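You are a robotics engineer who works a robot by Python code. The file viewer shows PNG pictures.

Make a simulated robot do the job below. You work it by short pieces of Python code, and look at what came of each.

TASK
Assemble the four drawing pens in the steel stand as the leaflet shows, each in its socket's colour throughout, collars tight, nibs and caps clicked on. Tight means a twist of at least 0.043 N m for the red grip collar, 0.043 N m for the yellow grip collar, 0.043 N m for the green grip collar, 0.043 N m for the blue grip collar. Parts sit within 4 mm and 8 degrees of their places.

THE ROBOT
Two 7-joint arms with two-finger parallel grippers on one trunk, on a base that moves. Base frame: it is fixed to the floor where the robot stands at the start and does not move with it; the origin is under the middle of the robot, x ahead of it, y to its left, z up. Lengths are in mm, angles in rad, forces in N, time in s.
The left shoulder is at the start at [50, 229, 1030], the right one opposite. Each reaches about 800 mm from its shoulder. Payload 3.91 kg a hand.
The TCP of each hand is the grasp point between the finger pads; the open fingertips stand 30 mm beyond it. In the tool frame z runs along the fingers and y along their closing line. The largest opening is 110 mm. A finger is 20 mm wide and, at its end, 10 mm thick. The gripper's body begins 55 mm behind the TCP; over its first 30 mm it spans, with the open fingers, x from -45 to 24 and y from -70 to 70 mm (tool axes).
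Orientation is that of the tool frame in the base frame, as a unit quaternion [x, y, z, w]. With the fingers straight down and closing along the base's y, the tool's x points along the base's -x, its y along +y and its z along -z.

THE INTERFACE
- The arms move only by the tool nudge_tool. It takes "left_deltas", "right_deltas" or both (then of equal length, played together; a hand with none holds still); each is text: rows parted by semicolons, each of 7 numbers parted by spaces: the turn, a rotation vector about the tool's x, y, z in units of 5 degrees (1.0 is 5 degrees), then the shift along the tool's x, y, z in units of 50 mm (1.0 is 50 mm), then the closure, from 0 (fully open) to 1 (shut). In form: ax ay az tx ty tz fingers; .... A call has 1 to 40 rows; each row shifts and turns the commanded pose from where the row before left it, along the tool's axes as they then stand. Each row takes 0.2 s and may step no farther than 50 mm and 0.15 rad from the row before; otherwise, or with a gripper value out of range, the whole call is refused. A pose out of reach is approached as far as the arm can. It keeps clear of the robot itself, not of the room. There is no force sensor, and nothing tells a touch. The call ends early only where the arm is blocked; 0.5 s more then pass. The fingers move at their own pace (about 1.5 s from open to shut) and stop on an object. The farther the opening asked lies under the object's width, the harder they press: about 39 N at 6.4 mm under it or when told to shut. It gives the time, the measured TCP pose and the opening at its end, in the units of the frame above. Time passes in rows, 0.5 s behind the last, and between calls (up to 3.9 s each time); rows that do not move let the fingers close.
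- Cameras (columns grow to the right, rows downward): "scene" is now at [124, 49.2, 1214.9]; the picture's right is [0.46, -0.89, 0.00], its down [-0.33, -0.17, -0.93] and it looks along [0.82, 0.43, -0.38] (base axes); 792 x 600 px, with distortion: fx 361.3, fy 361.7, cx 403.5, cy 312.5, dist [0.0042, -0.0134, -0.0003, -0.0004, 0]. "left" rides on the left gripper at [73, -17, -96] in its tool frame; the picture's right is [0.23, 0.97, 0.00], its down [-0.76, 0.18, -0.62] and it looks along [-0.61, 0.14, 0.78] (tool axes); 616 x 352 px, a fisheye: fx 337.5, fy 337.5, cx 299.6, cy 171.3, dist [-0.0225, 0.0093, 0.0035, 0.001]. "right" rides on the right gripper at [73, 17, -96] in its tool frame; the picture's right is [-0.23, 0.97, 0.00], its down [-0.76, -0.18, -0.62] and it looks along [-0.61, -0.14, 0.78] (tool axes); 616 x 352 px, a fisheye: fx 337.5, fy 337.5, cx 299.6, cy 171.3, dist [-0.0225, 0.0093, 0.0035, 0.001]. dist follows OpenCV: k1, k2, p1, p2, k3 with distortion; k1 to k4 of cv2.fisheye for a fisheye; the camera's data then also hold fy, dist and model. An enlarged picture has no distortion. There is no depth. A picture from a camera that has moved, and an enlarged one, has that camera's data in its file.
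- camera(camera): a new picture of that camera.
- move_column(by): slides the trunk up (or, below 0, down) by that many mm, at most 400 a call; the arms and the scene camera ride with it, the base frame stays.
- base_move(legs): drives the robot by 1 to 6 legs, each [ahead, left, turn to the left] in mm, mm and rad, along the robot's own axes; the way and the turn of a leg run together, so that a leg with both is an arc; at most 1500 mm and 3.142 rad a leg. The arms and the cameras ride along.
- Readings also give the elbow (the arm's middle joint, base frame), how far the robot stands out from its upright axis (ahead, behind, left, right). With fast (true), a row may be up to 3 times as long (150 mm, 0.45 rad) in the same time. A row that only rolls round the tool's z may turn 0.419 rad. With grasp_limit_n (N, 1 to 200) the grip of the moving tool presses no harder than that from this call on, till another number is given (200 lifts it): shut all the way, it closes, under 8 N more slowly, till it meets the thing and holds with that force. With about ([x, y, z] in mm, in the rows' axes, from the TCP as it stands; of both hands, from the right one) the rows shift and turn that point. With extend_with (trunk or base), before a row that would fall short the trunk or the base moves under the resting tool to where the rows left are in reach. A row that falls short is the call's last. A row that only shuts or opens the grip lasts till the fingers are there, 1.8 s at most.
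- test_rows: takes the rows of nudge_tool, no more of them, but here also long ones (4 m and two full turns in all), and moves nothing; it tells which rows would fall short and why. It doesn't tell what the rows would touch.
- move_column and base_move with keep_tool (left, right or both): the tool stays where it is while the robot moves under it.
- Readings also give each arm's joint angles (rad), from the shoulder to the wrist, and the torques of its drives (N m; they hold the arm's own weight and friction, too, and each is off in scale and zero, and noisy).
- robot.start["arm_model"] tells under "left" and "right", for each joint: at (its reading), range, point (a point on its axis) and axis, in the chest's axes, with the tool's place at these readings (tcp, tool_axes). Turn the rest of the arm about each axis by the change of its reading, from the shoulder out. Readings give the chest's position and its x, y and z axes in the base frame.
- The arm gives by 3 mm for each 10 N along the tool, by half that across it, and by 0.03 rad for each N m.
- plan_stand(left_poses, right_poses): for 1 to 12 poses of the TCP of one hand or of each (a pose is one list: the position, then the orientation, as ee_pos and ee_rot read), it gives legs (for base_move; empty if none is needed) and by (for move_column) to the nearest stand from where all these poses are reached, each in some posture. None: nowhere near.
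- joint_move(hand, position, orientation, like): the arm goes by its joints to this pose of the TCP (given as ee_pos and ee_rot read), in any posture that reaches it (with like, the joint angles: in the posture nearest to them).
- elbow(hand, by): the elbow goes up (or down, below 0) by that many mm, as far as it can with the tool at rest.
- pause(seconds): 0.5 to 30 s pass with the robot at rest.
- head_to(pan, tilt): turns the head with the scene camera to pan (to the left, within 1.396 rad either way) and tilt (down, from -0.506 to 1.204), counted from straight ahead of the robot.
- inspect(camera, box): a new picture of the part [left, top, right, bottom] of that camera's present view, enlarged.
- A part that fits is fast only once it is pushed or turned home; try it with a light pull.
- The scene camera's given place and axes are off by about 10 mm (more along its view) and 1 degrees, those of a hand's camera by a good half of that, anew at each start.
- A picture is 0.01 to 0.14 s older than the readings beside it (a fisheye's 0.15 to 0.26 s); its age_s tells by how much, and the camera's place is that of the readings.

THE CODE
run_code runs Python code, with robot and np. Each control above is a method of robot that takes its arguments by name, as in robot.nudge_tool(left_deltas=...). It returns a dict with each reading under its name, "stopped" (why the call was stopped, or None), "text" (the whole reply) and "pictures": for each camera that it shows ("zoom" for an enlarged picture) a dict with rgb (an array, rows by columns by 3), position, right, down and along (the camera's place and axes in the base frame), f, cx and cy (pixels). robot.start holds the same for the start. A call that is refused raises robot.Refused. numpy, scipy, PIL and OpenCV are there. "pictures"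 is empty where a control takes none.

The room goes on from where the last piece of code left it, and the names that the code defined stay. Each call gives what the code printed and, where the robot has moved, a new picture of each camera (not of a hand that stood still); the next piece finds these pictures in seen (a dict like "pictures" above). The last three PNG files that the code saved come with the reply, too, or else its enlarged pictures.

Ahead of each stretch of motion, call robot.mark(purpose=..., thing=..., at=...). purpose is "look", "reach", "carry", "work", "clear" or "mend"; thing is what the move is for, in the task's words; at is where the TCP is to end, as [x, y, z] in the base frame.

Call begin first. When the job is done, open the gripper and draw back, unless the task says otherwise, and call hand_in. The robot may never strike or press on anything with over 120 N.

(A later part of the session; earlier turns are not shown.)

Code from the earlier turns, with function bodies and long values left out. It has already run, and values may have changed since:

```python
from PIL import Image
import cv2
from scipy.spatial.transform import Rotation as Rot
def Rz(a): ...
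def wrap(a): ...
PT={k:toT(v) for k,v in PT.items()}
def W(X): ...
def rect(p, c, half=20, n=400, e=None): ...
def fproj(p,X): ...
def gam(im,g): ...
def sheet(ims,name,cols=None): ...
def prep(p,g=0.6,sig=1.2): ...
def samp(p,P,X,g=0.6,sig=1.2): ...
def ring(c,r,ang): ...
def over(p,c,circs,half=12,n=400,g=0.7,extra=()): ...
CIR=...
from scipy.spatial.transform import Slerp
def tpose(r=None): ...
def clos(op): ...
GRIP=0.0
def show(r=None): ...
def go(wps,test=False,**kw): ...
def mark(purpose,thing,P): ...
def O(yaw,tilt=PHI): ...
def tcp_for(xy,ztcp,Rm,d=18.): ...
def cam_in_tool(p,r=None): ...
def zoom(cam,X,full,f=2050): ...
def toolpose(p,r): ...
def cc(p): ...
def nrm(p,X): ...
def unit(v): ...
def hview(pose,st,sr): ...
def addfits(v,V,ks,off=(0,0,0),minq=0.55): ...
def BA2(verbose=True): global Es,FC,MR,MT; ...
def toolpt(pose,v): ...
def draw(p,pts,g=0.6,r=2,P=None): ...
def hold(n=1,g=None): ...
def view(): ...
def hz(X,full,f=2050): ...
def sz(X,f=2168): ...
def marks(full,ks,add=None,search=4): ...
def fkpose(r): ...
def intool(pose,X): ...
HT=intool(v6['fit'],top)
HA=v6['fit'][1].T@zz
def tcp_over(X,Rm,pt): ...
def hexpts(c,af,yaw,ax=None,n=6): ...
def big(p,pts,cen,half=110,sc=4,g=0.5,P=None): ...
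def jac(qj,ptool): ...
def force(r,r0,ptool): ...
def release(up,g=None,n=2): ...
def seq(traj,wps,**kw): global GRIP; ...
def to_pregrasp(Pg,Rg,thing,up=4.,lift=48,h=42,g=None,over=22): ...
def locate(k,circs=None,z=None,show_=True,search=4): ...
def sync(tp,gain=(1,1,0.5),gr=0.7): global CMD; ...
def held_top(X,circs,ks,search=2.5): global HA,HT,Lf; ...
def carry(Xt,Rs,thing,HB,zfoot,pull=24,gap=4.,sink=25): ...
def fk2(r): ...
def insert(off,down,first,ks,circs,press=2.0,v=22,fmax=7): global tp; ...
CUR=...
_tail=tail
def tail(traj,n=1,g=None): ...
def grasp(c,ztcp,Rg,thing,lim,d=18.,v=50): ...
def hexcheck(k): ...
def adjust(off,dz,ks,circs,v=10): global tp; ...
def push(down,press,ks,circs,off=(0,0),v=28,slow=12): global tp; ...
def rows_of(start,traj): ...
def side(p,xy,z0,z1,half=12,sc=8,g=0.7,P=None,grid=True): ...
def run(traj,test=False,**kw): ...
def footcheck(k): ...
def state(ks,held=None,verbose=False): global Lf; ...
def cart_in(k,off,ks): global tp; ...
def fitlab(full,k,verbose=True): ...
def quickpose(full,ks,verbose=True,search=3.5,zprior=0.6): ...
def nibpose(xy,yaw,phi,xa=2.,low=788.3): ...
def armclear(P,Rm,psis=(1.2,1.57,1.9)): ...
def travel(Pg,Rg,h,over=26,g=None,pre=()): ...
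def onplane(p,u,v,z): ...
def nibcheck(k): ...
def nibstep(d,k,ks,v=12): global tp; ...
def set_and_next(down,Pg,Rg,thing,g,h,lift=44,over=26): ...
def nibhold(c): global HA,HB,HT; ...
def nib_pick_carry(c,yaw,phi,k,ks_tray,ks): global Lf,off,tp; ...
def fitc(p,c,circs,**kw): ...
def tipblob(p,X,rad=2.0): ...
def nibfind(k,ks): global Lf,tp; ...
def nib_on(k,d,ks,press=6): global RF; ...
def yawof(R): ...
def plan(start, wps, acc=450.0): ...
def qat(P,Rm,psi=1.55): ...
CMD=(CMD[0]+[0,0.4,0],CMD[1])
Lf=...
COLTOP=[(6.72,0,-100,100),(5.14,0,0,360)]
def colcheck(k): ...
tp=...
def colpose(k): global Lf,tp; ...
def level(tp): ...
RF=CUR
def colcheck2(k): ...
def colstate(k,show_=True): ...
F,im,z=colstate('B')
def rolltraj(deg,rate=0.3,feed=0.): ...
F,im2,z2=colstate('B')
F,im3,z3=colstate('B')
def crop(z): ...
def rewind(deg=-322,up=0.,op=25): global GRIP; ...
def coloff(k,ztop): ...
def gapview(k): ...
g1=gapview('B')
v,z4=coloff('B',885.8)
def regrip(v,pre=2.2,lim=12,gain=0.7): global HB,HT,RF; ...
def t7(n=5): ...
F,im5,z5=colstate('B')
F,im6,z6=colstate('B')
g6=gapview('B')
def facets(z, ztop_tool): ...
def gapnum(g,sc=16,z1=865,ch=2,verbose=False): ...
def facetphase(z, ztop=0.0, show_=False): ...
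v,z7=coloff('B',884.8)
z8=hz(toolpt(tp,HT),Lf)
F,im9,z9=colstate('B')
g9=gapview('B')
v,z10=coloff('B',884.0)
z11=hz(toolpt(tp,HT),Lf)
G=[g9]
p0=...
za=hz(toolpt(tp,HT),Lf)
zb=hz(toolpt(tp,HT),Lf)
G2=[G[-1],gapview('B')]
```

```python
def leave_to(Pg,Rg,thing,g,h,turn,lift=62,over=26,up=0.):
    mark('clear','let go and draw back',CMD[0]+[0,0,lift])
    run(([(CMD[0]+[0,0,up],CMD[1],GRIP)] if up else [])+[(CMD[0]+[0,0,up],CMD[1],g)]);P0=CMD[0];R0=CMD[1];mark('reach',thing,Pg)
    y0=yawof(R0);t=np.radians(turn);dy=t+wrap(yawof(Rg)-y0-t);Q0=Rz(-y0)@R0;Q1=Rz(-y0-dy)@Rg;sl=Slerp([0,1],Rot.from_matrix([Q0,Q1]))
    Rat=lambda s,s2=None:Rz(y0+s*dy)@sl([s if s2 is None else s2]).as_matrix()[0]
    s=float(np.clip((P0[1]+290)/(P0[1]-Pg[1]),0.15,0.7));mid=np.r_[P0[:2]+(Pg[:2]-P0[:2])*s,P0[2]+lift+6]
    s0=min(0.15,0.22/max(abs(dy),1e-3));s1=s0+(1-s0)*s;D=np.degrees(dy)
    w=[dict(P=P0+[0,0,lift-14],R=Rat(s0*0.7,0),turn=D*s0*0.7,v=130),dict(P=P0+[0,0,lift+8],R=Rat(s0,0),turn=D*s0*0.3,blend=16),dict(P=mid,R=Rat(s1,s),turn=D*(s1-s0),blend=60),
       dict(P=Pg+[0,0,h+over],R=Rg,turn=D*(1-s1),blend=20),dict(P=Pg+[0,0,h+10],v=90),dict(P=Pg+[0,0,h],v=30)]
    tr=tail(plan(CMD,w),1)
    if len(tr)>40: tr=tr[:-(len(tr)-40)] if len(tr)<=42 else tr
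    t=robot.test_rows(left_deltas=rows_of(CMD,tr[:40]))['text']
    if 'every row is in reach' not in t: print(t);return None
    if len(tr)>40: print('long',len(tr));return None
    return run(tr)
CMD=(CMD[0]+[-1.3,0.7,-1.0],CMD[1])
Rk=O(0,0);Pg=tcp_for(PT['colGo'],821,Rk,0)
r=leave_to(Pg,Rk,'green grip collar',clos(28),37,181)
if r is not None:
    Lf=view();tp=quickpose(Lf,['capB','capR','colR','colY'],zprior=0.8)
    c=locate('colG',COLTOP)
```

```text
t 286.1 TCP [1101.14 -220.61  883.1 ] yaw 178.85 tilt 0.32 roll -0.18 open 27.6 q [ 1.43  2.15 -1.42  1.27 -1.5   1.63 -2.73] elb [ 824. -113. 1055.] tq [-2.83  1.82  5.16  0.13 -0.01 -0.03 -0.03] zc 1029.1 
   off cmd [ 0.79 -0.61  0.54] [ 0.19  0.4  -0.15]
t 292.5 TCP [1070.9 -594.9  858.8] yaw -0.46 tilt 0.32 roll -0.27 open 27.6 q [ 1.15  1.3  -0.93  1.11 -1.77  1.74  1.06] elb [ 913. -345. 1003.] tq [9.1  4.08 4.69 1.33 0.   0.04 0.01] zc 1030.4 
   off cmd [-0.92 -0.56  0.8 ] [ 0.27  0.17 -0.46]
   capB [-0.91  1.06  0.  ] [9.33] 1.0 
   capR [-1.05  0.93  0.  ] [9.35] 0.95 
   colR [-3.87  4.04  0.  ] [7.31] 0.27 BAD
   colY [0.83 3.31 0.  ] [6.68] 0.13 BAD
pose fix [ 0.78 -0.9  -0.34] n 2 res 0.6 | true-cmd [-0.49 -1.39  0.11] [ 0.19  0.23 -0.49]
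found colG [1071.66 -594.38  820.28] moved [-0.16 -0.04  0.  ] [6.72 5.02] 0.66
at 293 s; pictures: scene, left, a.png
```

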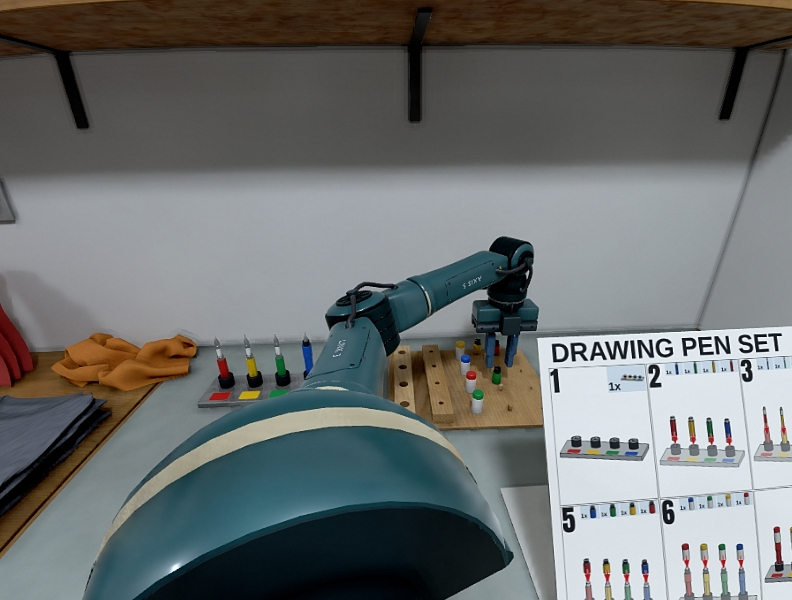

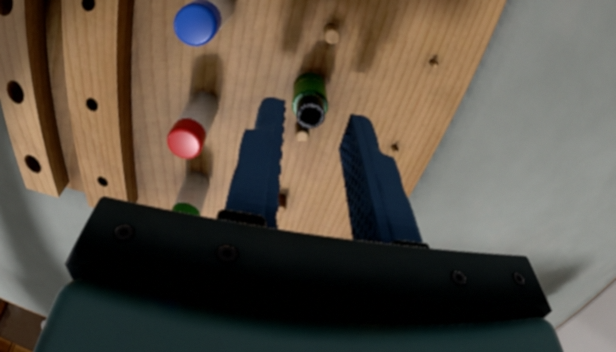

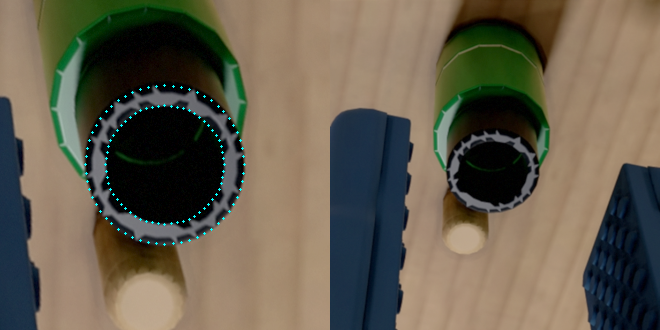

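```python
COLTOP=[(6.72,0,-100,100),(5.05,0,0,360)]
sync(tp,(0.5,0.5,0.3),0.3)
r=grasp(c,821,Rk,'green grip collar',10,d=0,v=45)
p,cg=held_top(c,COLTOP,['capB','capR'],search=2.5)
HB=HT-33.8*HA
if 16<r['left_opening']<19:
    Rk=O(146,0)
    r=carry(np.r_[PT['pbGo'][:2],896],Rk,'green grip collar',HB,922,pull=16,gap=4,sink=45)
    colpose('G');print(tp[0]-CMD[0],np.degrees(Rot.from_matrix(level(tp)).as_rotvec()))
    off=colcheck('G')
```

```text
t 295.4 TCP [1071.34 -594.67  819.9 ] yaw -0.10 tilt 0.26 roll -0.16 open 16.2 q [ 1.06  1.31 -0.95  1.12 -1.74  1.63  1.07] elb [ 910. -339.  993.] tq [8.85 5.54 4.46 1.16 0.02 0.   0.  ] zc 1030.4 
   off cmd [-0.33 -0.29 -1.1 ] [ 0.16  0.2  -0.1 ]
pose fix [-0.16  0.33 -0.42] n 2 res 0.7 | true-cmd [-1.18  0.15 -1.61] [ 0.11  0.19 -0.01]
held [1071.74 -594.2   820.28] moved [0.08 0.18 0.  ] [6.71 5.02] 0.69 HT [ 1.26 -0.03 -0.89]
t 302.1 TCP [1100.96 -161.86  932.4 ] yaw 145.66 tilt 0.26 roll -0.13 open 16.2 q [ 1.27  2.22 -1.29  1.13 -1.42  1.68  2.8 ] elb [ 808. -105. 1088.] tq [-4.5   3.16  4.93 -0.48  0.02  0.02  0.01] zc 1030.9 
   off cmd [-0.7   2.47 -0.51] [ 0.01  0.26 -0.34]
[-1.56  1.68 -0.47] [-0.23 -0.31  0.  ]
foot - barrel top [-1.68  1.7  41.14] rim fit [-1.13  0.68  0.  ] 0.89 foot fit [0.11 0.07 0.  ] 0.68
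at 302 s; pictures: scene, left, a.png
```

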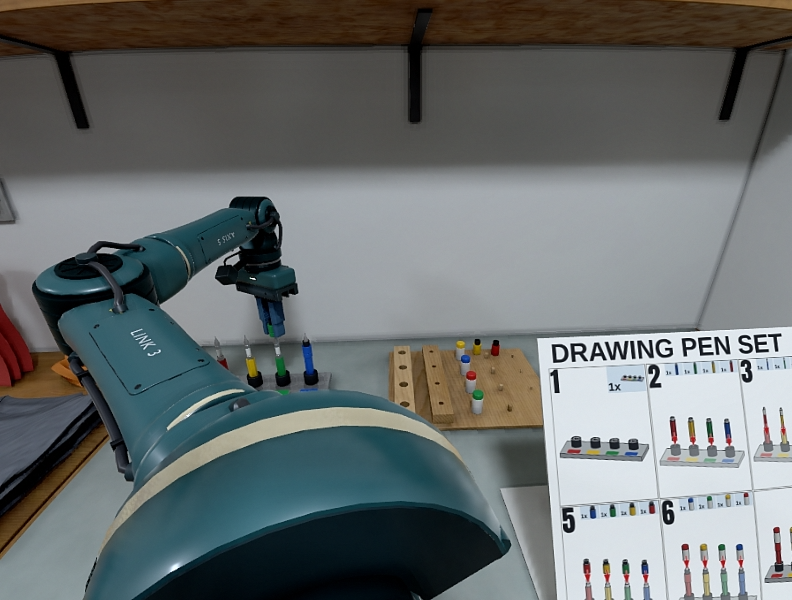

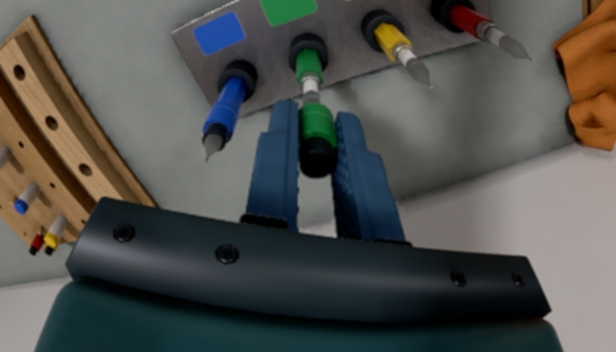

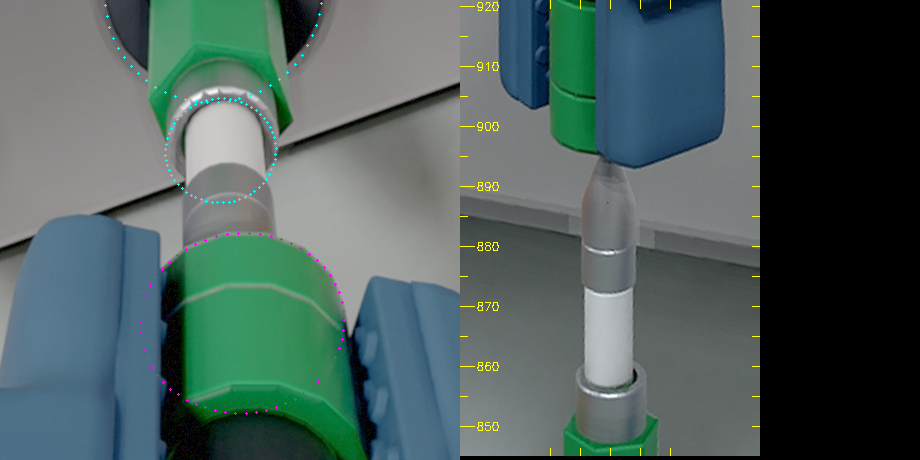

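```python
def col_lower(k,corr_,dz=38):
    global RF,off
    dR=level(tp);Rn_=dR@CMD[1];P1=CMD[0]+(CMD[1]@HB-Rn_@HB)+[corr_[0],corr_[1],0];RF=CUR
    run(tail(plan(CMD,[dict(P=P1-[0,0,8],R=Rn_,v=25),dict(P=P1-[0,0,dz-6],v=40),dict(P=P1-[0,0,dz],v=18)]),1))
    colpose(k);print('F',force(CUR,RF,HB),tp[0]-CMD[0],np.degrees(Rot.from_matrix(level(tp)).as_rotvec()));off=colcheck2(k)
col_lower('G',(0.7,-0.8))
try: print(robot.test_rows(left_deltas=rows_of(CMD,rolltraj(320)),about=[1.0,0,0])['text'])
except Exception as e: print('ERR',e)
```

```text
t 304.2 TCP [1101.71 -164.3   894.7 ] yaw 145.66 tilt 0.23 roll 0.02 open 16.2 q [ 1.33  2.22 -1.42  1.18 -1.42  1.58  2.81] elb [ 805. -103. 1077.] tq [-4.4   2.74  4.91 -0.55  0.1   0.03  0.02] zc 1030.9 
   off cmd [-0.47  0.7  -0.22] [ 0.12  0.11 -0.34]
F [0.09 0.36 0.35] [-0.73  0.47 -0.34] [-0.14  0.13  0.  ]
foot - barrel top [-0.07 -0.23  3.27] socket fit [-0.91  0.35  0.  ] 0.75 foot fit [0.08 0.09 0.  ] 0.61 => off [ 0.91 -0.49]
every row is in reach
at 304 s; pictures: scene, left, a.png
```

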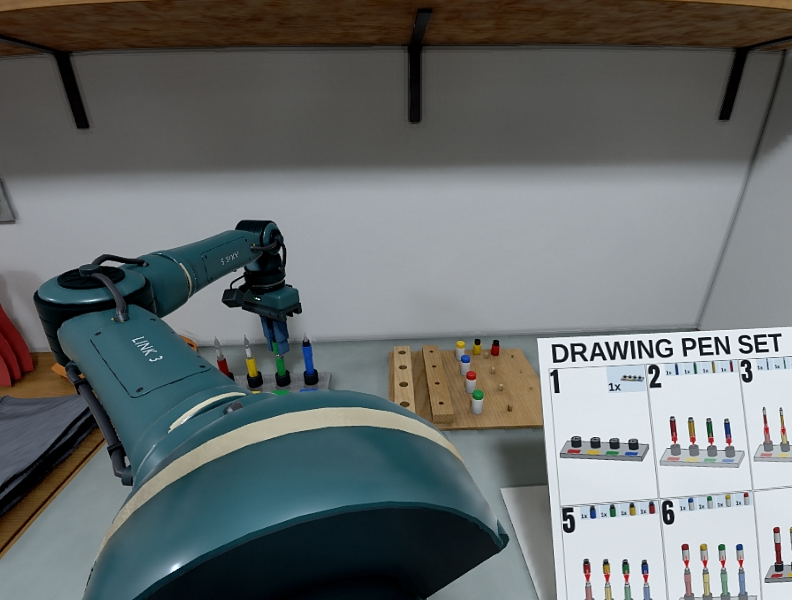

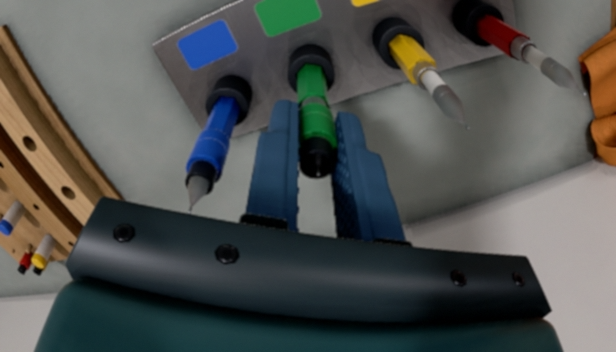

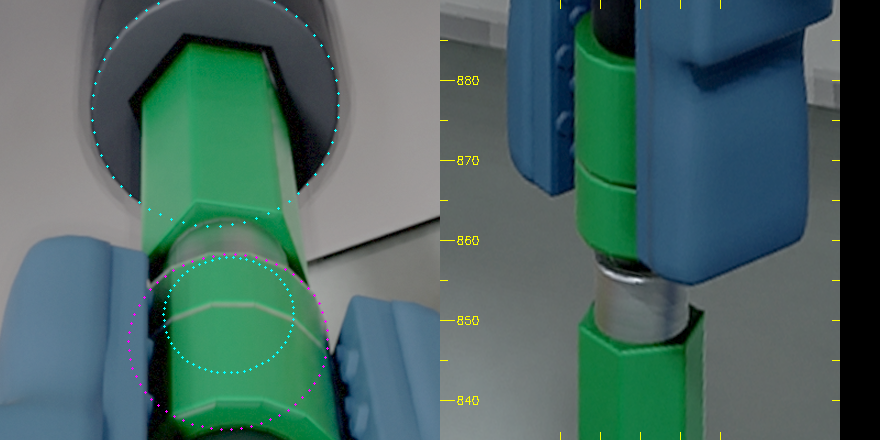

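```python
def col_seat(k,corr_,pre=1.8):
    dn=toolpt(tp,HB)[2]-853.4+pre
    run(tail(plan(CMD,[dict(P=CMD[0]+[corr_[0],corr_[1],-1.5],v=10),dict(P=CMD[0]+[corr_[0],corr_[1],-dn],v=13)]),1))
    F,im,z=colstate(k);sheet([im,crop(z)],'a.png');return F,z
F,z=col_seat('G',(-0.5,0.3))
```

```text
t 305.9 TCP [1101.08 -165.44  886.1 ] yaw 145.66 tilt 0.23 roll 0.02 open 16.2 q [ 1.37  2.22 -1.45  1.18 -1.45  1.58  2.82] elb [ 808. -100. 1069.] tq [-4.11  2.22  4.59 -0.24  0.18 -0.03  0.02] zc 1032.7 
   off cmd [-0.6  -0.74  1.25] [ 0.12  0.11 -0.34]
F [-0.08  0.87  1.98] read-cmd [-0.74 -0.64  1.28] top slip [ 0.04 -0.   -0.  ] 0.7 foot [-0.57 -1.01 -5.18]
at 306 s; pictures: scene, left, a.png
```

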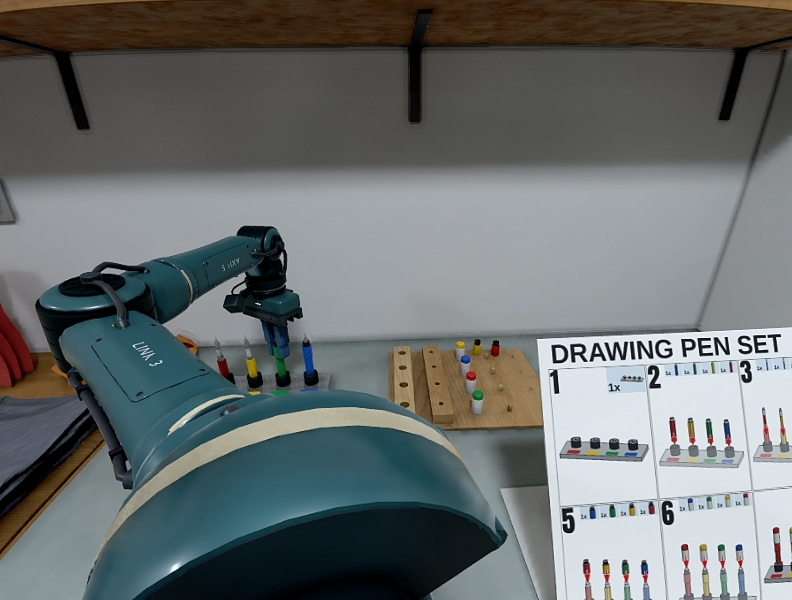

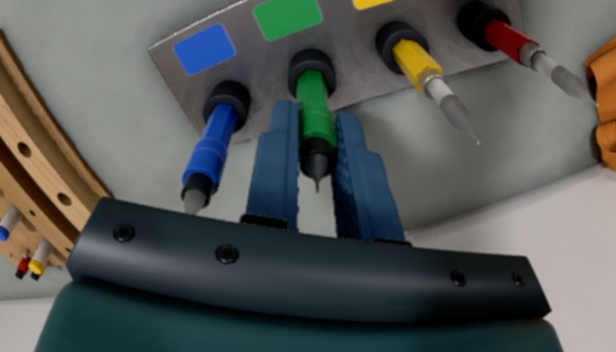

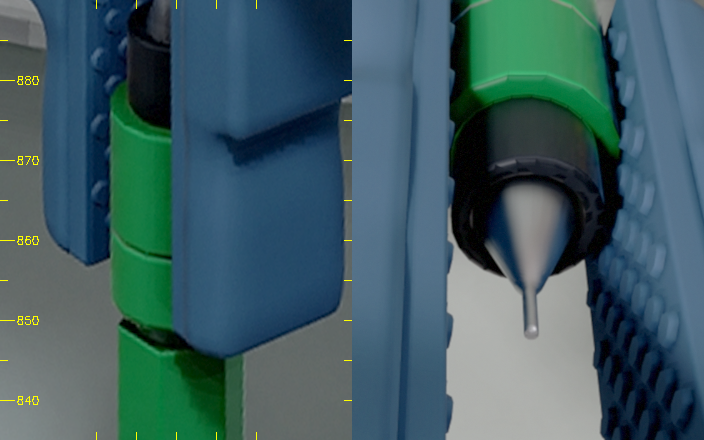

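```python
def stroke(deg,px=0.,pre=0.):
    global CMD
    P0=CMD[0]-[0,0,pre];tr=([(P0,CMD[1],GRIP)] if pre else [])+[(p-[0,0,pre],R,g) for p,R,g in tail(rolltraj(deg,0.33),1)]
    if abs(px)<0.45: return run(tr)
    R0=CMD[1];pv=np.array([px,0,0.])
    try:
        r=run(tr,about=[float(px),0,0]);CMD=(CMD[0]+R0@pv-CMD[1]@pv,CMD[1]);return r
    except robot.Refused as e:
        print('refused:',e);n=int(np.ceil(np.radians(deg)/0.147));tr=[]
        for s in np.arange(1,n+1)/n:
            R=R0@Rz(np.radians(deg)*s);tr.append((CMD[0]-[0,0,pre*min(1,4*s)]+R0@pv-R@pv,R,GRIP))
        return run(_tail(tr,min(3,40-n)))
def room(sign=1):
    j7=CUR['left_joint angles'][6];return np.degrees(j7+2.9) if sign>0 else np.degrees(2.78-j7)
mark('work','screw the green grip collar tight',CMD[0]-[0,0,2])
stroke(min(326,room()),HT[0],pre=1.3);F,im1,z1=colstate('G');ga=gapview('G');print(facetphase(z),facetphase(z1))
sheet([cv2.resize(gam(g[60:400],0.7),None,fx=1.,fy=1.,interpolation=cv2.INTER_CUBIC) for g in (g1,ga)],'a.png')
```

```text
t 310.6 TCP [1100.98 -162.31  886.3 ] yaw 179.79 tilt 0.58 roll -0.23 open 16.2 q [ 1.47  2.22 -1.43  1.18 -1.53  1.64 -2.87] elb [ 808.  -99. 1052.] tq [-4.04  0.56  3.13 -0.08  0.15  0.16  0.02] zc 1029.6 
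   off cmd [-0.7   2.39  2.75] [-0.   -0.22 -0.21]
F [0.51 1.15 7.25] read-cmd [-1.06  0.76  2.47] top slip [ 0.07  0.02 -0.  ] 0.68 foot [-0.81  0.25 -5.3 ]
(np.float64(9.7), np.float64(21.5), np.float64(0.079)) (np.float64(1.2), np.float64(1.4), np.float64(0.107))
at 311 s; pictures: scene, left, a.png
```

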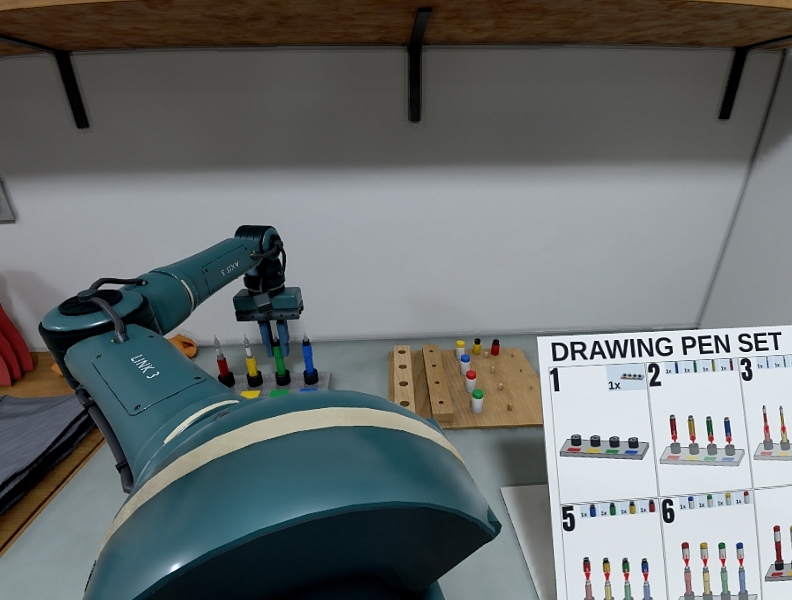

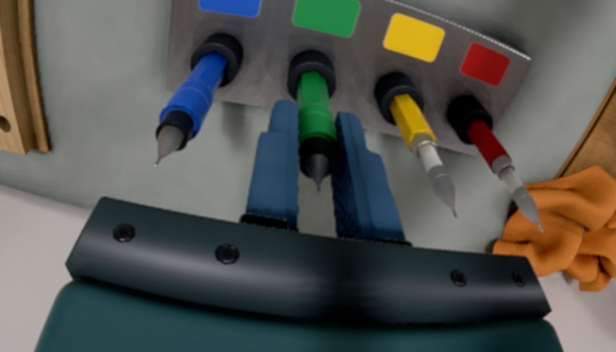

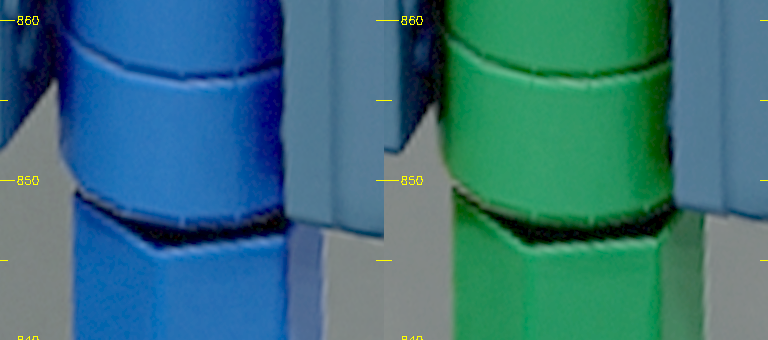

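```python
NAME=dict(R='red',Y='yellow',G='green',B='blue')
def next_stroke(k,ztop,deg=None,up=2.0,lim=10,pre=2.0):
    rewind(-min(326,room(-1)),up=up)
    v,z_=coloff(k,ztop);mark('work','screw the %s grip collar tight'%NAME[k],CMD[0]-[0,0,2])
    regrip(v,pre=pre,lim=lim);colpose(k);X=np.r_[PT['pb'+k+'o'][:2],ztop];z0=hz(X,Lf);c=intool(tp,fitc(z0,X,COLTOP[:1],search=3)[0])
    global HT,HB
    HT=c;HB=HT+[0,0,33.8];p0=facetphase(z0,c[2])
    stroke(min(326,room()) if deg is None else min(deg,room()),c[0]);F,im_,z1=colstate(k);p1=facetphase(z1,c[2]);print('facets',p0,p1,'t7',CUR['left_joint torques'][6])
    return gapview(k),p1
def tight_test(k,p0,deg=11.25,n=2):
    run(tail(rolltraj(deg,0.1),1));colpose(k);z_=hz(toolpt(tp,HT),Lf);p1=facetphase(z_,HT[2]);tq=t7(n)
    print('collar turned (mod 22.5)',round((p0[0]-p1[0]+5)%22.5-5,1),'of',deg,p0,p1,'t7',tq);return p1,tq[0]
gb,p1=next_stroke('G',885.8,up=2.3)
gc,p1=next_stroke('G',884.8,deg=285,up=1.5)
p2,tq=tight_test('G',p1)
sheet([cv2.resize(gam(g[60:400],0.7),None,fx=1.,fy=1.,interpolation=cv2.INTER_CUBIC) for g in (ga,gb,gapview('G'))],'a.png')
```

```text
t 314.9 TCP [1101.43 -162.52  885.7 ] yaw 143.60 tilt 0.51 roll 0.27 open 25.4 q [ 1.34  2.23 -1.45  1.19 -1.42  1.56  2.77] elb [ 807. -103. 1075.] tq [-3.98  1.92  4.95 -0.69  0.01  0.04 -0.04] zc 1032.7 
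   off cmd [-0.46  1.48 -0.15] [ 0.2  -0.2  -0.01]
collar top in tool [-0.08 -1.33 -0.2 ] 0.76 read-cmd [-0.84  1.23 -0.24]
t 317.0 TCP [1100.41 -162.82  887.5 ] yaw 143.49 tilt 0.62 roll 0.29 open 16.9 q [ 1.35  2.23 -1.43  1.19 -1.43  1.58  2.78] elb [ 804. -101. 1067.] tq [-3.47  2.36  3.49 -0.16  0.   -0.03  0.05] zc 1029.2 
   off cmd [-0.97  1.96  3.65] [ 0.14 -0.3  -0.12]
t 321.5 TCP [1100.43 -163.49  886.1 ] yaw 178.37 tilt 0.00 roll 0.00 open 16.5 q [ 1.46  2.21 -1.43  1.18 -1.52  1.64 -2.89] elb [ 806.  -99. 1053.] tq [-3.77 -0.23  4.19  0.63  0.36 -0.34  0.06] zc 1030.4 
   off cmd [-0.95  1.29  2.25] [0.23 0.31 0.04]
F [-1.2   2.35  4.68] read-cmd [-1.1   1.23  2.1 ] top slip [-0.77 -0.05 -0.  ] 0.6 foot [ 0.36 -0.07 -7.76]
facets (np.float64(22.4), np.float64(14.0), np.float64(0.095)) (np.float64(20.9), np.float64(22.5), np.float64(0.079)) t7 0.06
t 325.8 TCP [1100.78 -163.21  886.  ] yaw 143.02 tilt 0.41 roll -0.19 open 24.1 q [ 1.36  2.23 -1.44  1.19 -1.44  1.58  2.77] elb [ 802. -101. 1070.] tq [-4.01  2.58  5.13 -0.44  0.07  0.01 -0.02] zc 1030.6 
   off cmd [-0.45  2.    0.65] [-0.14  0.13 -0.19]
collar top in tool [-0.9   0.65  1.03] 0.72 read-cmd [-0.89  1.75  0.48]
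t 327.6 TCP [1101.31 -164.45  885.6 ] yaw 143.13 tilt 0.46 roll 0.05 open 17.1 q [ 1.36  2.23 -1.44  1.18 -1.44  1.58  2.77] elb [ 803. -100. 1070.] tq [-3.67  2.37  3.16 -0.26  0.1  -0.02  0.04] zc 1030.7 
   off cmd [-0.7   0.78  2.25] [-0.   -0.08 -0.07]
t 331.7 TCP [1101.13 -164.36  882.7 ] yaw -141.76 tilt 0.26 roll -0.26 open 17.3 q [ 1.47  2.21 -1.45  1.18 -1.53  1.63 -2.2 ] elb [ 809. -100. 1054.] tq [-4.22 -0.23  4.52 -0.25  0.15 -0.45  0.08] zc 1035.8 
   off cmd [-0.88  0.87 -0.65] [0.02 0.17 0.03]
F [-2.05  1.43  4.4 ] read-cmd [-1.29  0.82 -0.05] top slip [ 0.05 -0.22  0.  ] 0.58 foot [-0.28 -1.   -9.47]
facets (np.float64(19.0), np.float64(10.9), np.float64(0.102)) (np.float64(10.0), np.float64(16.8), np.float64(0.108)) t7 0.08
t 333.0 TCP [1101.19 -164.72  882.6 ] yaw -153.26 tilt 0.16 roll 0.15 open 17.2 q [ 1.45  2.21 -1.43  1.18 -1.52  1.64 -2.4 ] elb [ 811. -101. 1050.] tq [-4.06  0.01  4.64  0.27  0.15 -0.34  0.  ] zc 1029.9 
   off cmd [-0.82  0.51 -0.75] [ 0.34  0.43 -0.21]
collar turned (mod 22.5) 12.4 of 11.25 (np.float64(10.0), np.float64(16.8), np.float64(0.108)) (np.float64(20.1), np.float64(15.9), np.float64(0.114)) t7 (0.01, [0.0, 0.0, 0.03])
at 334 s; pictures: scene, left, a.png
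```

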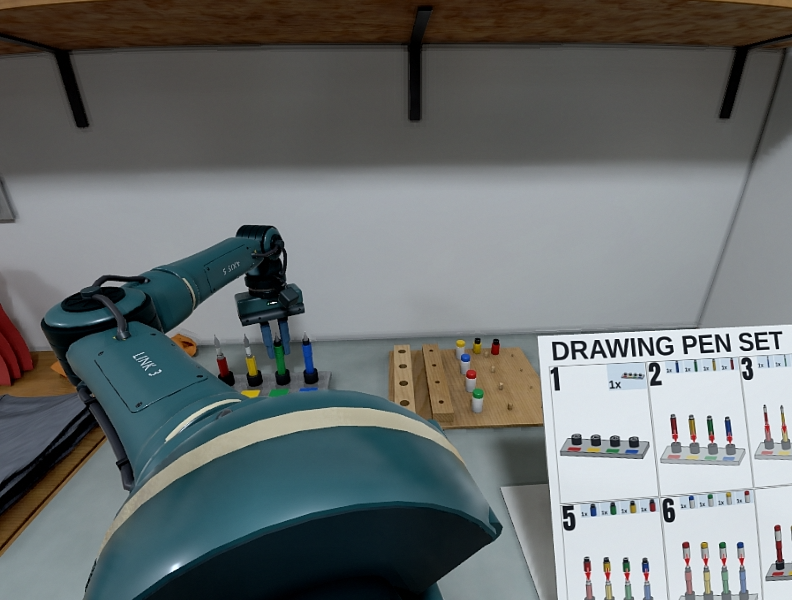

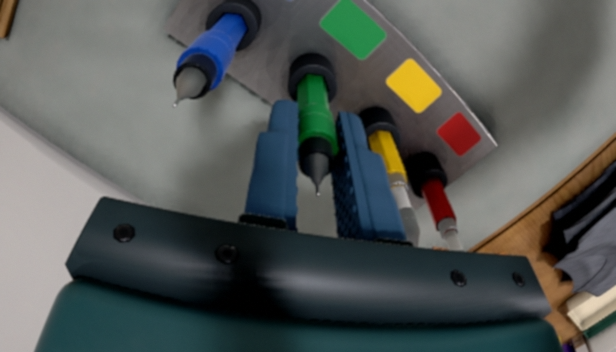

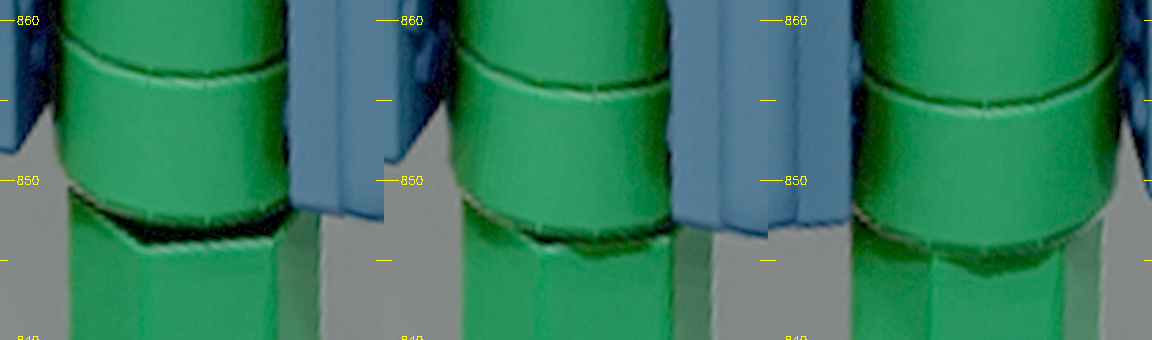

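```python
gd,p1=next_stroke('G',884.0,deg=200,up=1.5)
p2,tq=tight_test('G',p1)
sheet([cv2.resize(gam(g[60:400],0.7),None,fx=1.,fy=1.,interpolation=cv2.INTER_CUBIC) for g in (gc,gapview('G'))],'a.png')
```

```text
t 338.1 TCP [1101.2  -163.73  885.  ] yaw 143.60 tilt 0.34 roll 0.04 open 25.3 q [ 1.36  2.23 -1.45  1.19 -1.44  1.58  2.78] elb [ 805. -102. 1068.] tq [-4.26  1.87  4.91 -0.72  0.07  0.05 -0.05] zc 1031.5 
   off cmd [-0.81  1.49  0.15] [ 0.06  0.02 -0.03]
collar top in tool [0.72 0.22 0.87] 0.74 read-cmd [-1.2   1.09  0.02]
t 339.6 TCP [1101.04 -164.1   886.2 ] yaw 143.49 tilt 0.46 roll 0.05 open 17.2 q [ 1.37  2.23 -1.45  1.18 -1.44  1.57  2.77] elb [ 806. -103. 1070.] tq [-3.68  2.31  3.26  0.32  0.03 -0.09  0.05] zc 1031.5 
   off cmd [-0.66  0.71  3.35] [-0.   -0.08 -0.15]
t 343.0 TCP [1101.69 -166.27  883.2 ] yaw -56.38 tilt 0.32 roll 0.16 open 17.6 q [ 1.45  2.21 -1.44  1.18 -1.51  1.63 -0.7 ] elb [ 809. -100. 1055.] tq [-4.69  2.11  4.92 -0.37 -0.27  0.   -0.07] zc 1030.1 
   off cmd [-0.01 -1.46  0.35] [-0.09  0.29 -0.01]
F [-0.6  -1.09 -0.08] read-cmd [-1.09 -0.16  0.33] top slip [-1.69  0.95 -0.01] 0.32 foot [  0.17  -2.43 -10.67]
facets (np.float64(19.0), np.float64(10.5), np.float64(0.094)) (np.float64(7.7), np.float64(19.1), np.float64(0.2)) t7 -0.07
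t 344.3 TCP [1101.11 -166.33  883.2 ] yaw -67.77 tilt 0.51 roll 0.04 open 17.6 q [ 1.44  2.21 -1.44  1.18 -1.5   1.62 -0.9 ] elb [ 809. -102. 1055.] tq [-4.42  0.86  4.87 -0.3  -0.17 -0.08 -0.08] zc 1030.2 
   off cmd [-1.61 -0.46  0.34] [-0.26  0.16 -0.15]
collar turned (mod 22.5) -1.8 of 11.25 (np.float64(7.7), np.float64(19.1), np.float64(0.2)) (np.float64(9.5), np.float64(9.7), np.float64(0.039)) t7 (-0.09, [-0.08, -0.11, -0.08])
at 345 s; pictures: scene, left, a.png
```

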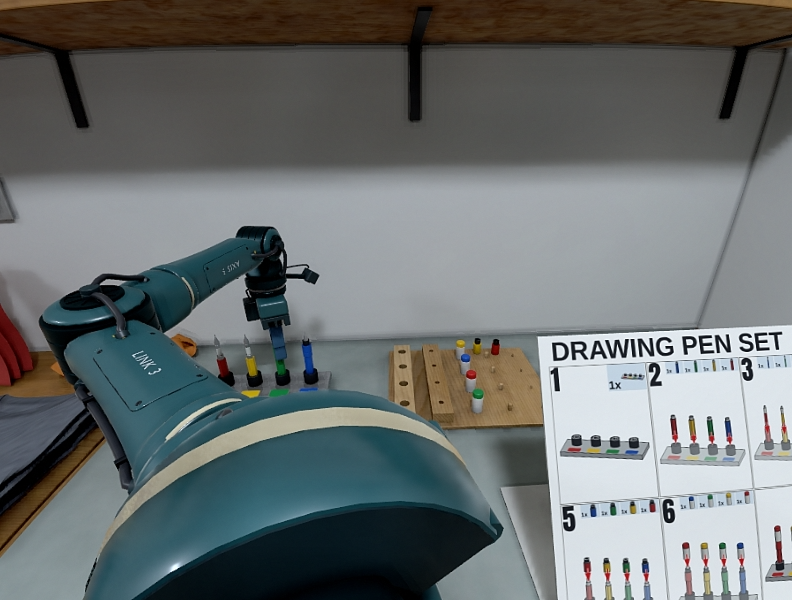

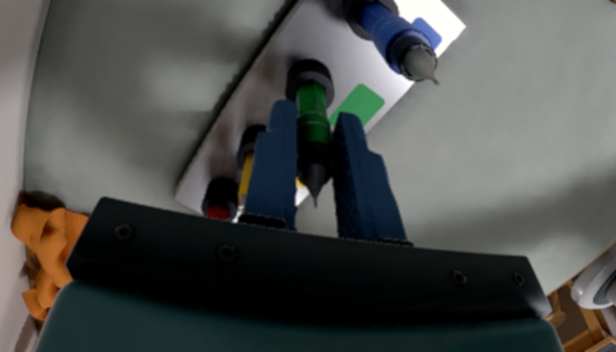

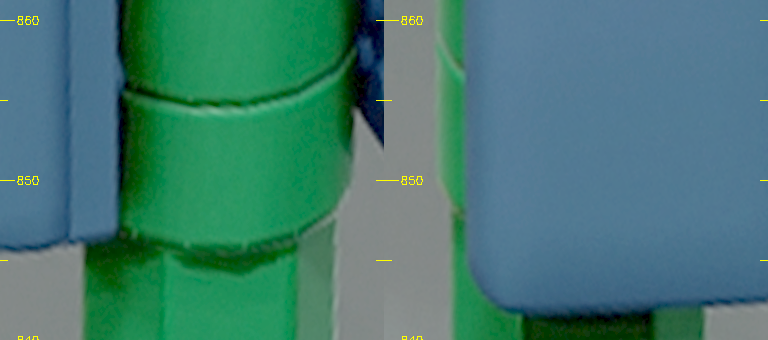

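```python
import inspect as _i
print(CIR);print(COLTOP);print({k:np.round(v,1).tolist() for k,v in PT.items()})
print(CMD[0],np.degrees(yawof(CMD[1])),GRIP,CUR['left_joint angles'],HT,HB,HA)
```

```text
{'sk': [(13.7, 0, -110, 110)], 'bar': [(5.85, 0, -100, 100), (4.42, 0, 80, 280)], 'cap': [(9.1, 0, -85, 85)], 'col': [(6.7, 0, -90, 90)], 'car': [(2.48, 0, -85, 85)], 'pb': [(5.85, 0, -100, 100), (4.42, 0, 0, 360)], 'skp': [(13.7, 0, -75, 75)], 'cs': [(3.94, 0, 60, 300), (1.69, 6.0, 0, 360)], 'ps': [(3.97, 0, 70, 290)]}
[(6.72, 0, -100, 100), (5.05, 0, 0, 360)]
{'barB': [1112.1, -407.8, 854.6], 'barG': [1172.3, -409.8, 854.6], 'barR': [1052.1, -405.8, 854.6], 'barY': [991.7, -403.9, 854.6], 'capB': [1108.0, -537.9, 827.6], 'capG': [987.8, -534.1, 827.6], 'capR': [1047.9, -536.0, 827.6], 'capY': [1168.3, -540.1, 827.6], 'carB': [989.8, -469.0, 866.4], 'carG': [1049.8, -471.0, 866.4], 'carR': [1170.1, -475.0, 866.4], 'carY': [1109.9, -472.9, 866.4], 'colB': [971.0, -620.8, 820.8], 'colG': [1071.8, -594.3, 820.8], 'colR': [1180.6, -624.2, 820.8], 'colY': [1189.3, -583.8, 820.8], 'labB': [1061.5, -219.3, 791.3], 'labG': [1061.7, -163.3, 791.3], 'labR': [1062.2, -51.3, 791.3], 'labY': [1061.9, -107.4, 791.3], 'lfBL': [635.3, -525.5, 770.3], 'lfTL': [782.4, -525.5, 1032.9], 'nib1': [984.5, -654.4, 815.1], 'nib2': [1044.3, -656.3, 815.1], 'nib3': [1103.9, -657.5, 815.1], 'nib4': [1164.8, -660.1, 815.1], 'skB': [1100.0, -219.3, 812.5], 'skG': [1100.5, -163.5, 812.5], 'skR': [1101.4, -51.4, 812.5], 'skY': [1101.0, -107.5, 812.5], 'tFL': [570.1, 112.0, 773.0], 'trBL': [1213.3, -381.9, 785.3], 'trFL': [953.7, -373.8, 785.2], 'trFR': [944.3, -682.1, 785.3], 'barBo': [1112.1, -407.8, 854.5], 'barGo': [1172.3, -409.8, 854.4], 'barRo': [1052.1, -405.8, 854.5], 'capBo': [1108.0, -537.8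, 826.5], 'capGo': [987.8, -534.1, 826.6], 'capRo': [1047.9, -536.0, 826.5], 'capYo': [1168.3, -540.1, 826.5], 'carGo': [1049.8, -471.0, 865.3], 'carRo': [1170.1, -475.0, 865.3], 'carYo': [1109.9, -472.9, 865.3], 'colBo': [971.0, -620.8, 820.3], 'colGo': [1071.8, -594.3, 820.3], 'colRo': [1180.6, -624.2, 820.3], 'skBo': [1100.0, -219.3, 812.1], 'skGo': [1100.5, -163.5, 812.2], 'skRo': [1101.4, -51.4, 812.2], 'skYo': [1101.0, -107.5, 812.2], 'barYo': [991.7, -403.9, 854.5], 'carBo': [989.8, -469.0, 865.4], 'colYo': [1189.3, -583.8, 820.3], 'pbYo': [1101.0, -107.5, 858.4], 'pbGo': [1100.5, -163.5, 858.4], 'pbBo': [1100.0, -219.3, 858.4], 'pbRo': [1101.4, -51.4, 858.4], 'csRo': [1170.1, -475.0, 860.5], 'csYo': [1109.9, -472.9, 860.5], 'csGo': [1049.8, -471.0, 860.5], 'csBo': [989.8, -469.0, 860.5], 'psBo': [1099.2, -220.4, 874.0], 'labRo': [1063.4, -51.7, 791.3], 'labYo': [1063.0, -107.7, 791.3], 'labGo': [1062.6, -163.7, 791.3], 'labBo': [1062.2, -219.7, 791.3], 'psRo': [1101.3, -51.5, 874.0], 'psYo': [1100.5, -108.2, 874.0], 'psGo': [1100.7, -163.5, 874.0]}
[1102.71 -165.87  882.86] -67.61637639515165 1.0 [1.44, 2.215, -1.436, 1.182, -1.501, 1.623, -0.904] [-0.75  0.63  1.66] [-0.75  0.63 35.46] [-0. -0. -1.]
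at 345 s; pictures: none, as the robot has not moved
```

```python
s=robot.camera(camera='scene')['pictures']['scene'];Image.fromarray(s['rgb']).save('s.png')
ims=[gapview('G'),gapview('B')]
sheet(ims,'a.png')
```

```text
at 345 s; pictures: s.png, a.png
```

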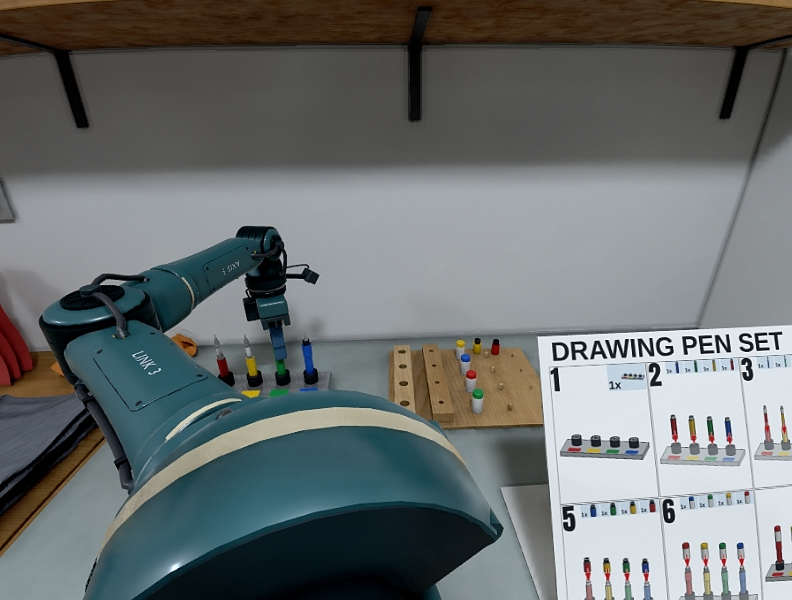

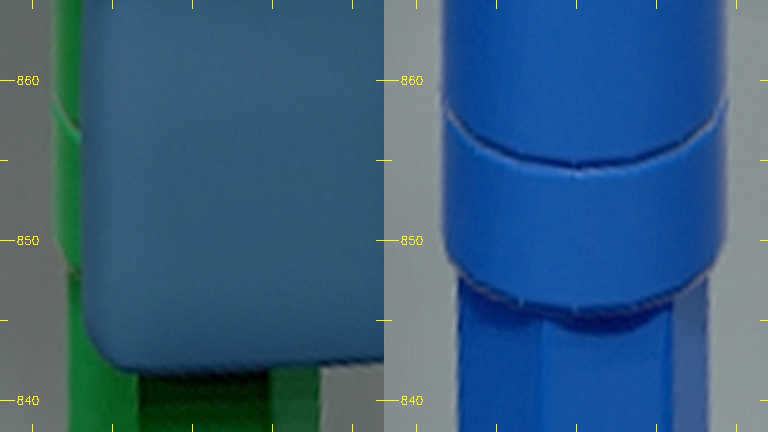

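```python
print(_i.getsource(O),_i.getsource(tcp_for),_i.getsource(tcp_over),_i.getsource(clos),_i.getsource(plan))
colpose('G');z_=hz(toolpt(tp,HT),Lf);p0=facetphase(z_,HT[2]);print(p0)
mark('work','screw the green grip collar tight',CMD[0])
p1,tq=tight_test('G',p0,deg=33.75,n=2)
z2=hz(toolpt(tp,HT),Lf);sheet([crop(z_),crop(z2)],'a.png')
```

```text
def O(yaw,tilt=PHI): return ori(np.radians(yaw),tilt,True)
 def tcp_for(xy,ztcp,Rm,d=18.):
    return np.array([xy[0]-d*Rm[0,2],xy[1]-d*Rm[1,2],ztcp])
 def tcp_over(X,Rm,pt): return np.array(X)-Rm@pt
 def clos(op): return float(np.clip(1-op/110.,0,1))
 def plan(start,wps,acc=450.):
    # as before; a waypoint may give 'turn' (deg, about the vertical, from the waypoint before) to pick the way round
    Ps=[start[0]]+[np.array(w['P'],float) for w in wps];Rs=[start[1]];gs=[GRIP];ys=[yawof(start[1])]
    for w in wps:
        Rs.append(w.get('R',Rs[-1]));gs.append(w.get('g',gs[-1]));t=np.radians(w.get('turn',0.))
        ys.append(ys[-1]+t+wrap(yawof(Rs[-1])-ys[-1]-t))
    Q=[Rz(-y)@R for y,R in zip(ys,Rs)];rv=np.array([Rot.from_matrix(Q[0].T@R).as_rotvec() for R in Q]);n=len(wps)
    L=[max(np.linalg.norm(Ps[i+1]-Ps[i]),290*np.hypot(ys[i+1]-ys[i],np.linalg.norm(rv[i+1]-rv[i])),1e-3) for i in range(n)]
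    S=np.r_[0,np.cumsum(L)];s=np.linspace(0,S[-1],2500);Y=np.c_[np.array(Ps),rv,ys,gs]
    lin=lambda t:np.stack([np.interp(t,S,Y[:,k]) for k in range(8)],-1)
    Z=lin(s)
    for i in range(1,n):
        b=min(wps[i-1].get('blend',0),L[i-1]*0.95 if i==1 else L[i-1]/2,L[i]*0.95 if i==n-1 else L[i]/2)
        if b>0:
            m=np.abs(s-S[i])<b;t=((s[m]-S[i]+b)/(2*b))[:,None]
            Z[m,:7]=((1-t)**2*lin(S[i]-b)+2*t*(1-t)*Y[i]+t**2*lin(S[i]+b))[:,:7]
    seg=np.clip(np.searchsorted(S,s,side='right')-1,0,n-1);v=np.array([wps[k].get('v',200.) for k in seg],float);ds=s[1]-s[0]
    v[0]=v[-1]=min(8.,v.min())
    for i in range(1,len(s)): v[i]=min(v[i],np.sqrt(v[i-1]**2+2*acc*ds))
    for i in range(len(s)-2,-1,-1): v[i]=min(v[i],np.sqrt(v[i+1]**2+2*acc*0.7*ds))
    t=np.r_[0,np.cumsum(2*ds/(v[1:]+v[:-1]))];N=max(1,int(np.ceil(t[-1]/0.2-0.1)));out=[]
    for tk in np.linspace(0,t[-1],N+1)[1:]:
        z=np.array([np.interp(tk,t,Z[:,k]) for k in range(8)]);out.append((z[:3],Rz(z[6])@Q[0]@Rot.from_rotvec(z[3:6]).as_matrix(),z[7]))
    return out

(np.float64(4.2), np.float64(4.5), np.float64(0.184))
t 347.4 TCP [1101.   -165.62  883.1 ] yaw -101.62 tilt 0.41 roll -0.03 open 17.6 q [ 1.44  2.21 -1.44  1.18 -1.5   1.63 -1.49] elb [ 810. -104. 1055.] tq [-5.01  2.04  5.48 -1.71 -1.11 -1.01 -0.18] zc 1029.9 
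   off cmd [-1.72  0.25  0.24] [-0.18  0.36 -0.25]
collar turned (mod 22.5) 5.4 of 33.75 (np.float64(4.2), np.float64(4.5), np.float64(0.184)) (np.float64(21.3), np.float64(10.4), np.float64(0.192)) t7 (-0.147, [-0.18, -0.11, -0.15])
at 348 s; pictures: scene, left, a.png
```

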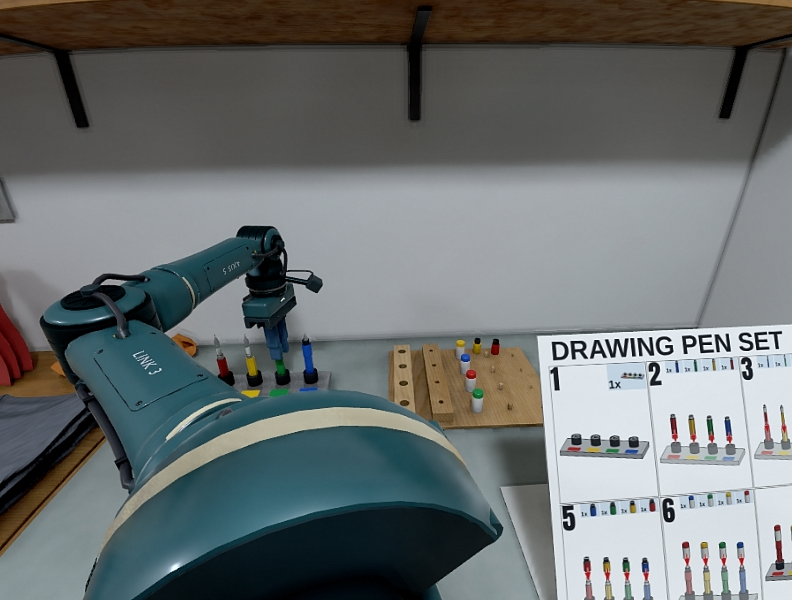

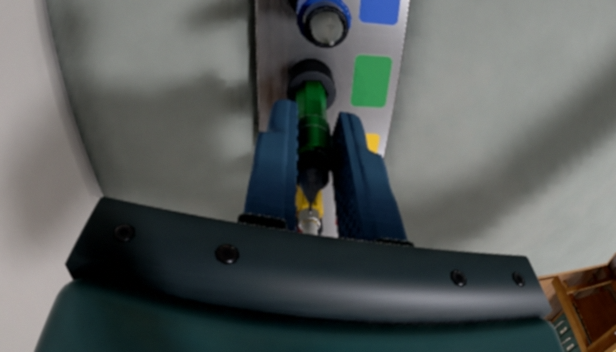

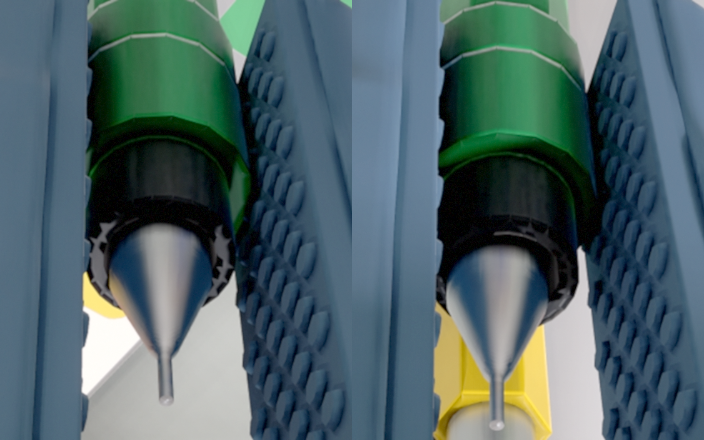

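```python
Rk=O(-27,0.33);cR=np.array([1180.65,-624.15,820.3]);Pg=tcp_for(cR,821,Rk,18)
print(Pg)
for dz in (0,42,68,110):
    print(dz,armclear(Pg+[0,0,dz],Rk))
for yw in (17,27,35):
  Rs=O(yw,0.33);P=tcp_for(PT['pbRo'],886,Rs,18);print(yw,armclear(P,Rs),armclear(P+[0,0,70],Rs))
```

```text
[1175.45 -621.5   821.  ]
0 [(1.2, 157, array([ 1.79,  1.17, -2.14,  0.75, -1.37,  1.08,  0.4 ])), (1.57, 163, array([ 1.44,  1.21, -1.47,  0.75, -1.72,  1.22,  0.4 ])), (1.9, 162, array([ 1.15,  1.16, -0.89,  0.75, -2.01,  1.34,  0.37]))]
42 [(1.2, 159, array([ 1.96,  1.16, -2.27,  0.76, -1.34,  1.15,  0.39])), (1.57, 163, array([ 1.63,  1.21, -1.62,  0.76, -1.69,  1.29,  0.4 ])), (1.9, 161, array([ 1.31,  1.18, -1.02,  0.76, -1.99,  1.4 ,  0.36]))]
68 [(1.2, 159, array([ 2.05,  1.14, -2.34,  0.75, -1.32,  1.19,  0.38])), (1.57, 161, array([ 1.74,  1.2 , -1.71,  0.75, -1.67,  1.33,  0.39])), (1.9, 159, array([ 1.43,  1.18, -1.11,  0.75, -1.97,  1.44,  0.36]))]
110 [(1.2, 157, array([ 2.15,  1.1 , -2.41,  0.7 , -1.29,  1.26,  0.34])), (1.57, 157, array([ 1.9 ,  1.16, -1.83,  0.7 , -1.64,  1.39,  0.36])), (1.9, 153, array([ 1.63,  1.16, -1.27,  0.7 , -1.94,  1.5 ,  0.33]))]
17 [(1.2, 245, array([ 1.22,  2.49, -1.61,  1.31, -1.37,  1.1 ,  0.42])), (1.57, 245, array([ 1.5 ,  2.49, -1.49,  1.31, -1.66,  1.33,  0.44])), (1.9, 245, array([ 1.75,  2.46, -1.37,  1.31, -1.92,  1.52,  0.39]))] [(1.2, 245, array([ 1.1 ,  2.52, -1.47,  1.25, -1.27,  1.21,  0.37])), (1.57, 245, array([ 1.36,  2.48, -1.32,  1.25, -1.58,  1.43,  0.4 ])), (1.9, 245, array([ 1.59,  2.42, -1.2 ,  1.25, -1.84,  1.62,  0.37]))]
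27 [(1.2, 245, array([ 1.22,  2.48, -1.6 ,  1.32, -1.43,  1.13,  0.64])), (1.57, 245, array([ 1.5 ,  2.47, -1.48,  1.32, -1.72,  1.36,  0.64])), (1.9, 245, array([ 1.75,  2.44, -1.38,  1.32, -1.97,  1.56,  0.59]))] [(1.2, 245, array([ 1.09,  2.5 , -1.45,  1.26, -1.33,  1.24,  0.58])), (1.57, 245, array([ 1.35,  2.46, -1.31,  1.26, -1.63,  1.46,  0.6 ])), (1.9, 245, array([ 1.59,  2.4 , -1.2 ,  1.26, -1.9 ,  1.66,  0.56]))]
35 [(1.2, 245, array([ 1.21,  2.46, -1.6 ,  1.31, -1.47,  1.16,  0.81])), (1.57, 245, array([ 1.5 ,  2.45, -1.48,  1.31, -1.76,  1.39,  0.8 ])), (1.9, 245, array([ 1.75,  2.42, -1.38,  1.31, -2.02,  1.59,  0.73]))] [(1.2, 245, array([ 1.08,  2.48, -1.44,  1.26, -1.37,  1.27,  0.74])), (1.57, 245, array([ 1.35,  2.44, -1.31,  1.26, -1.67,  1.49,  0.75])), (1.9, 245, array([ 1.59,  2.38, -1.2 ,  1.26, -1.94,  1.69,  0.71]))]
at 348 s; pictures: none, as the robot has not moved
```

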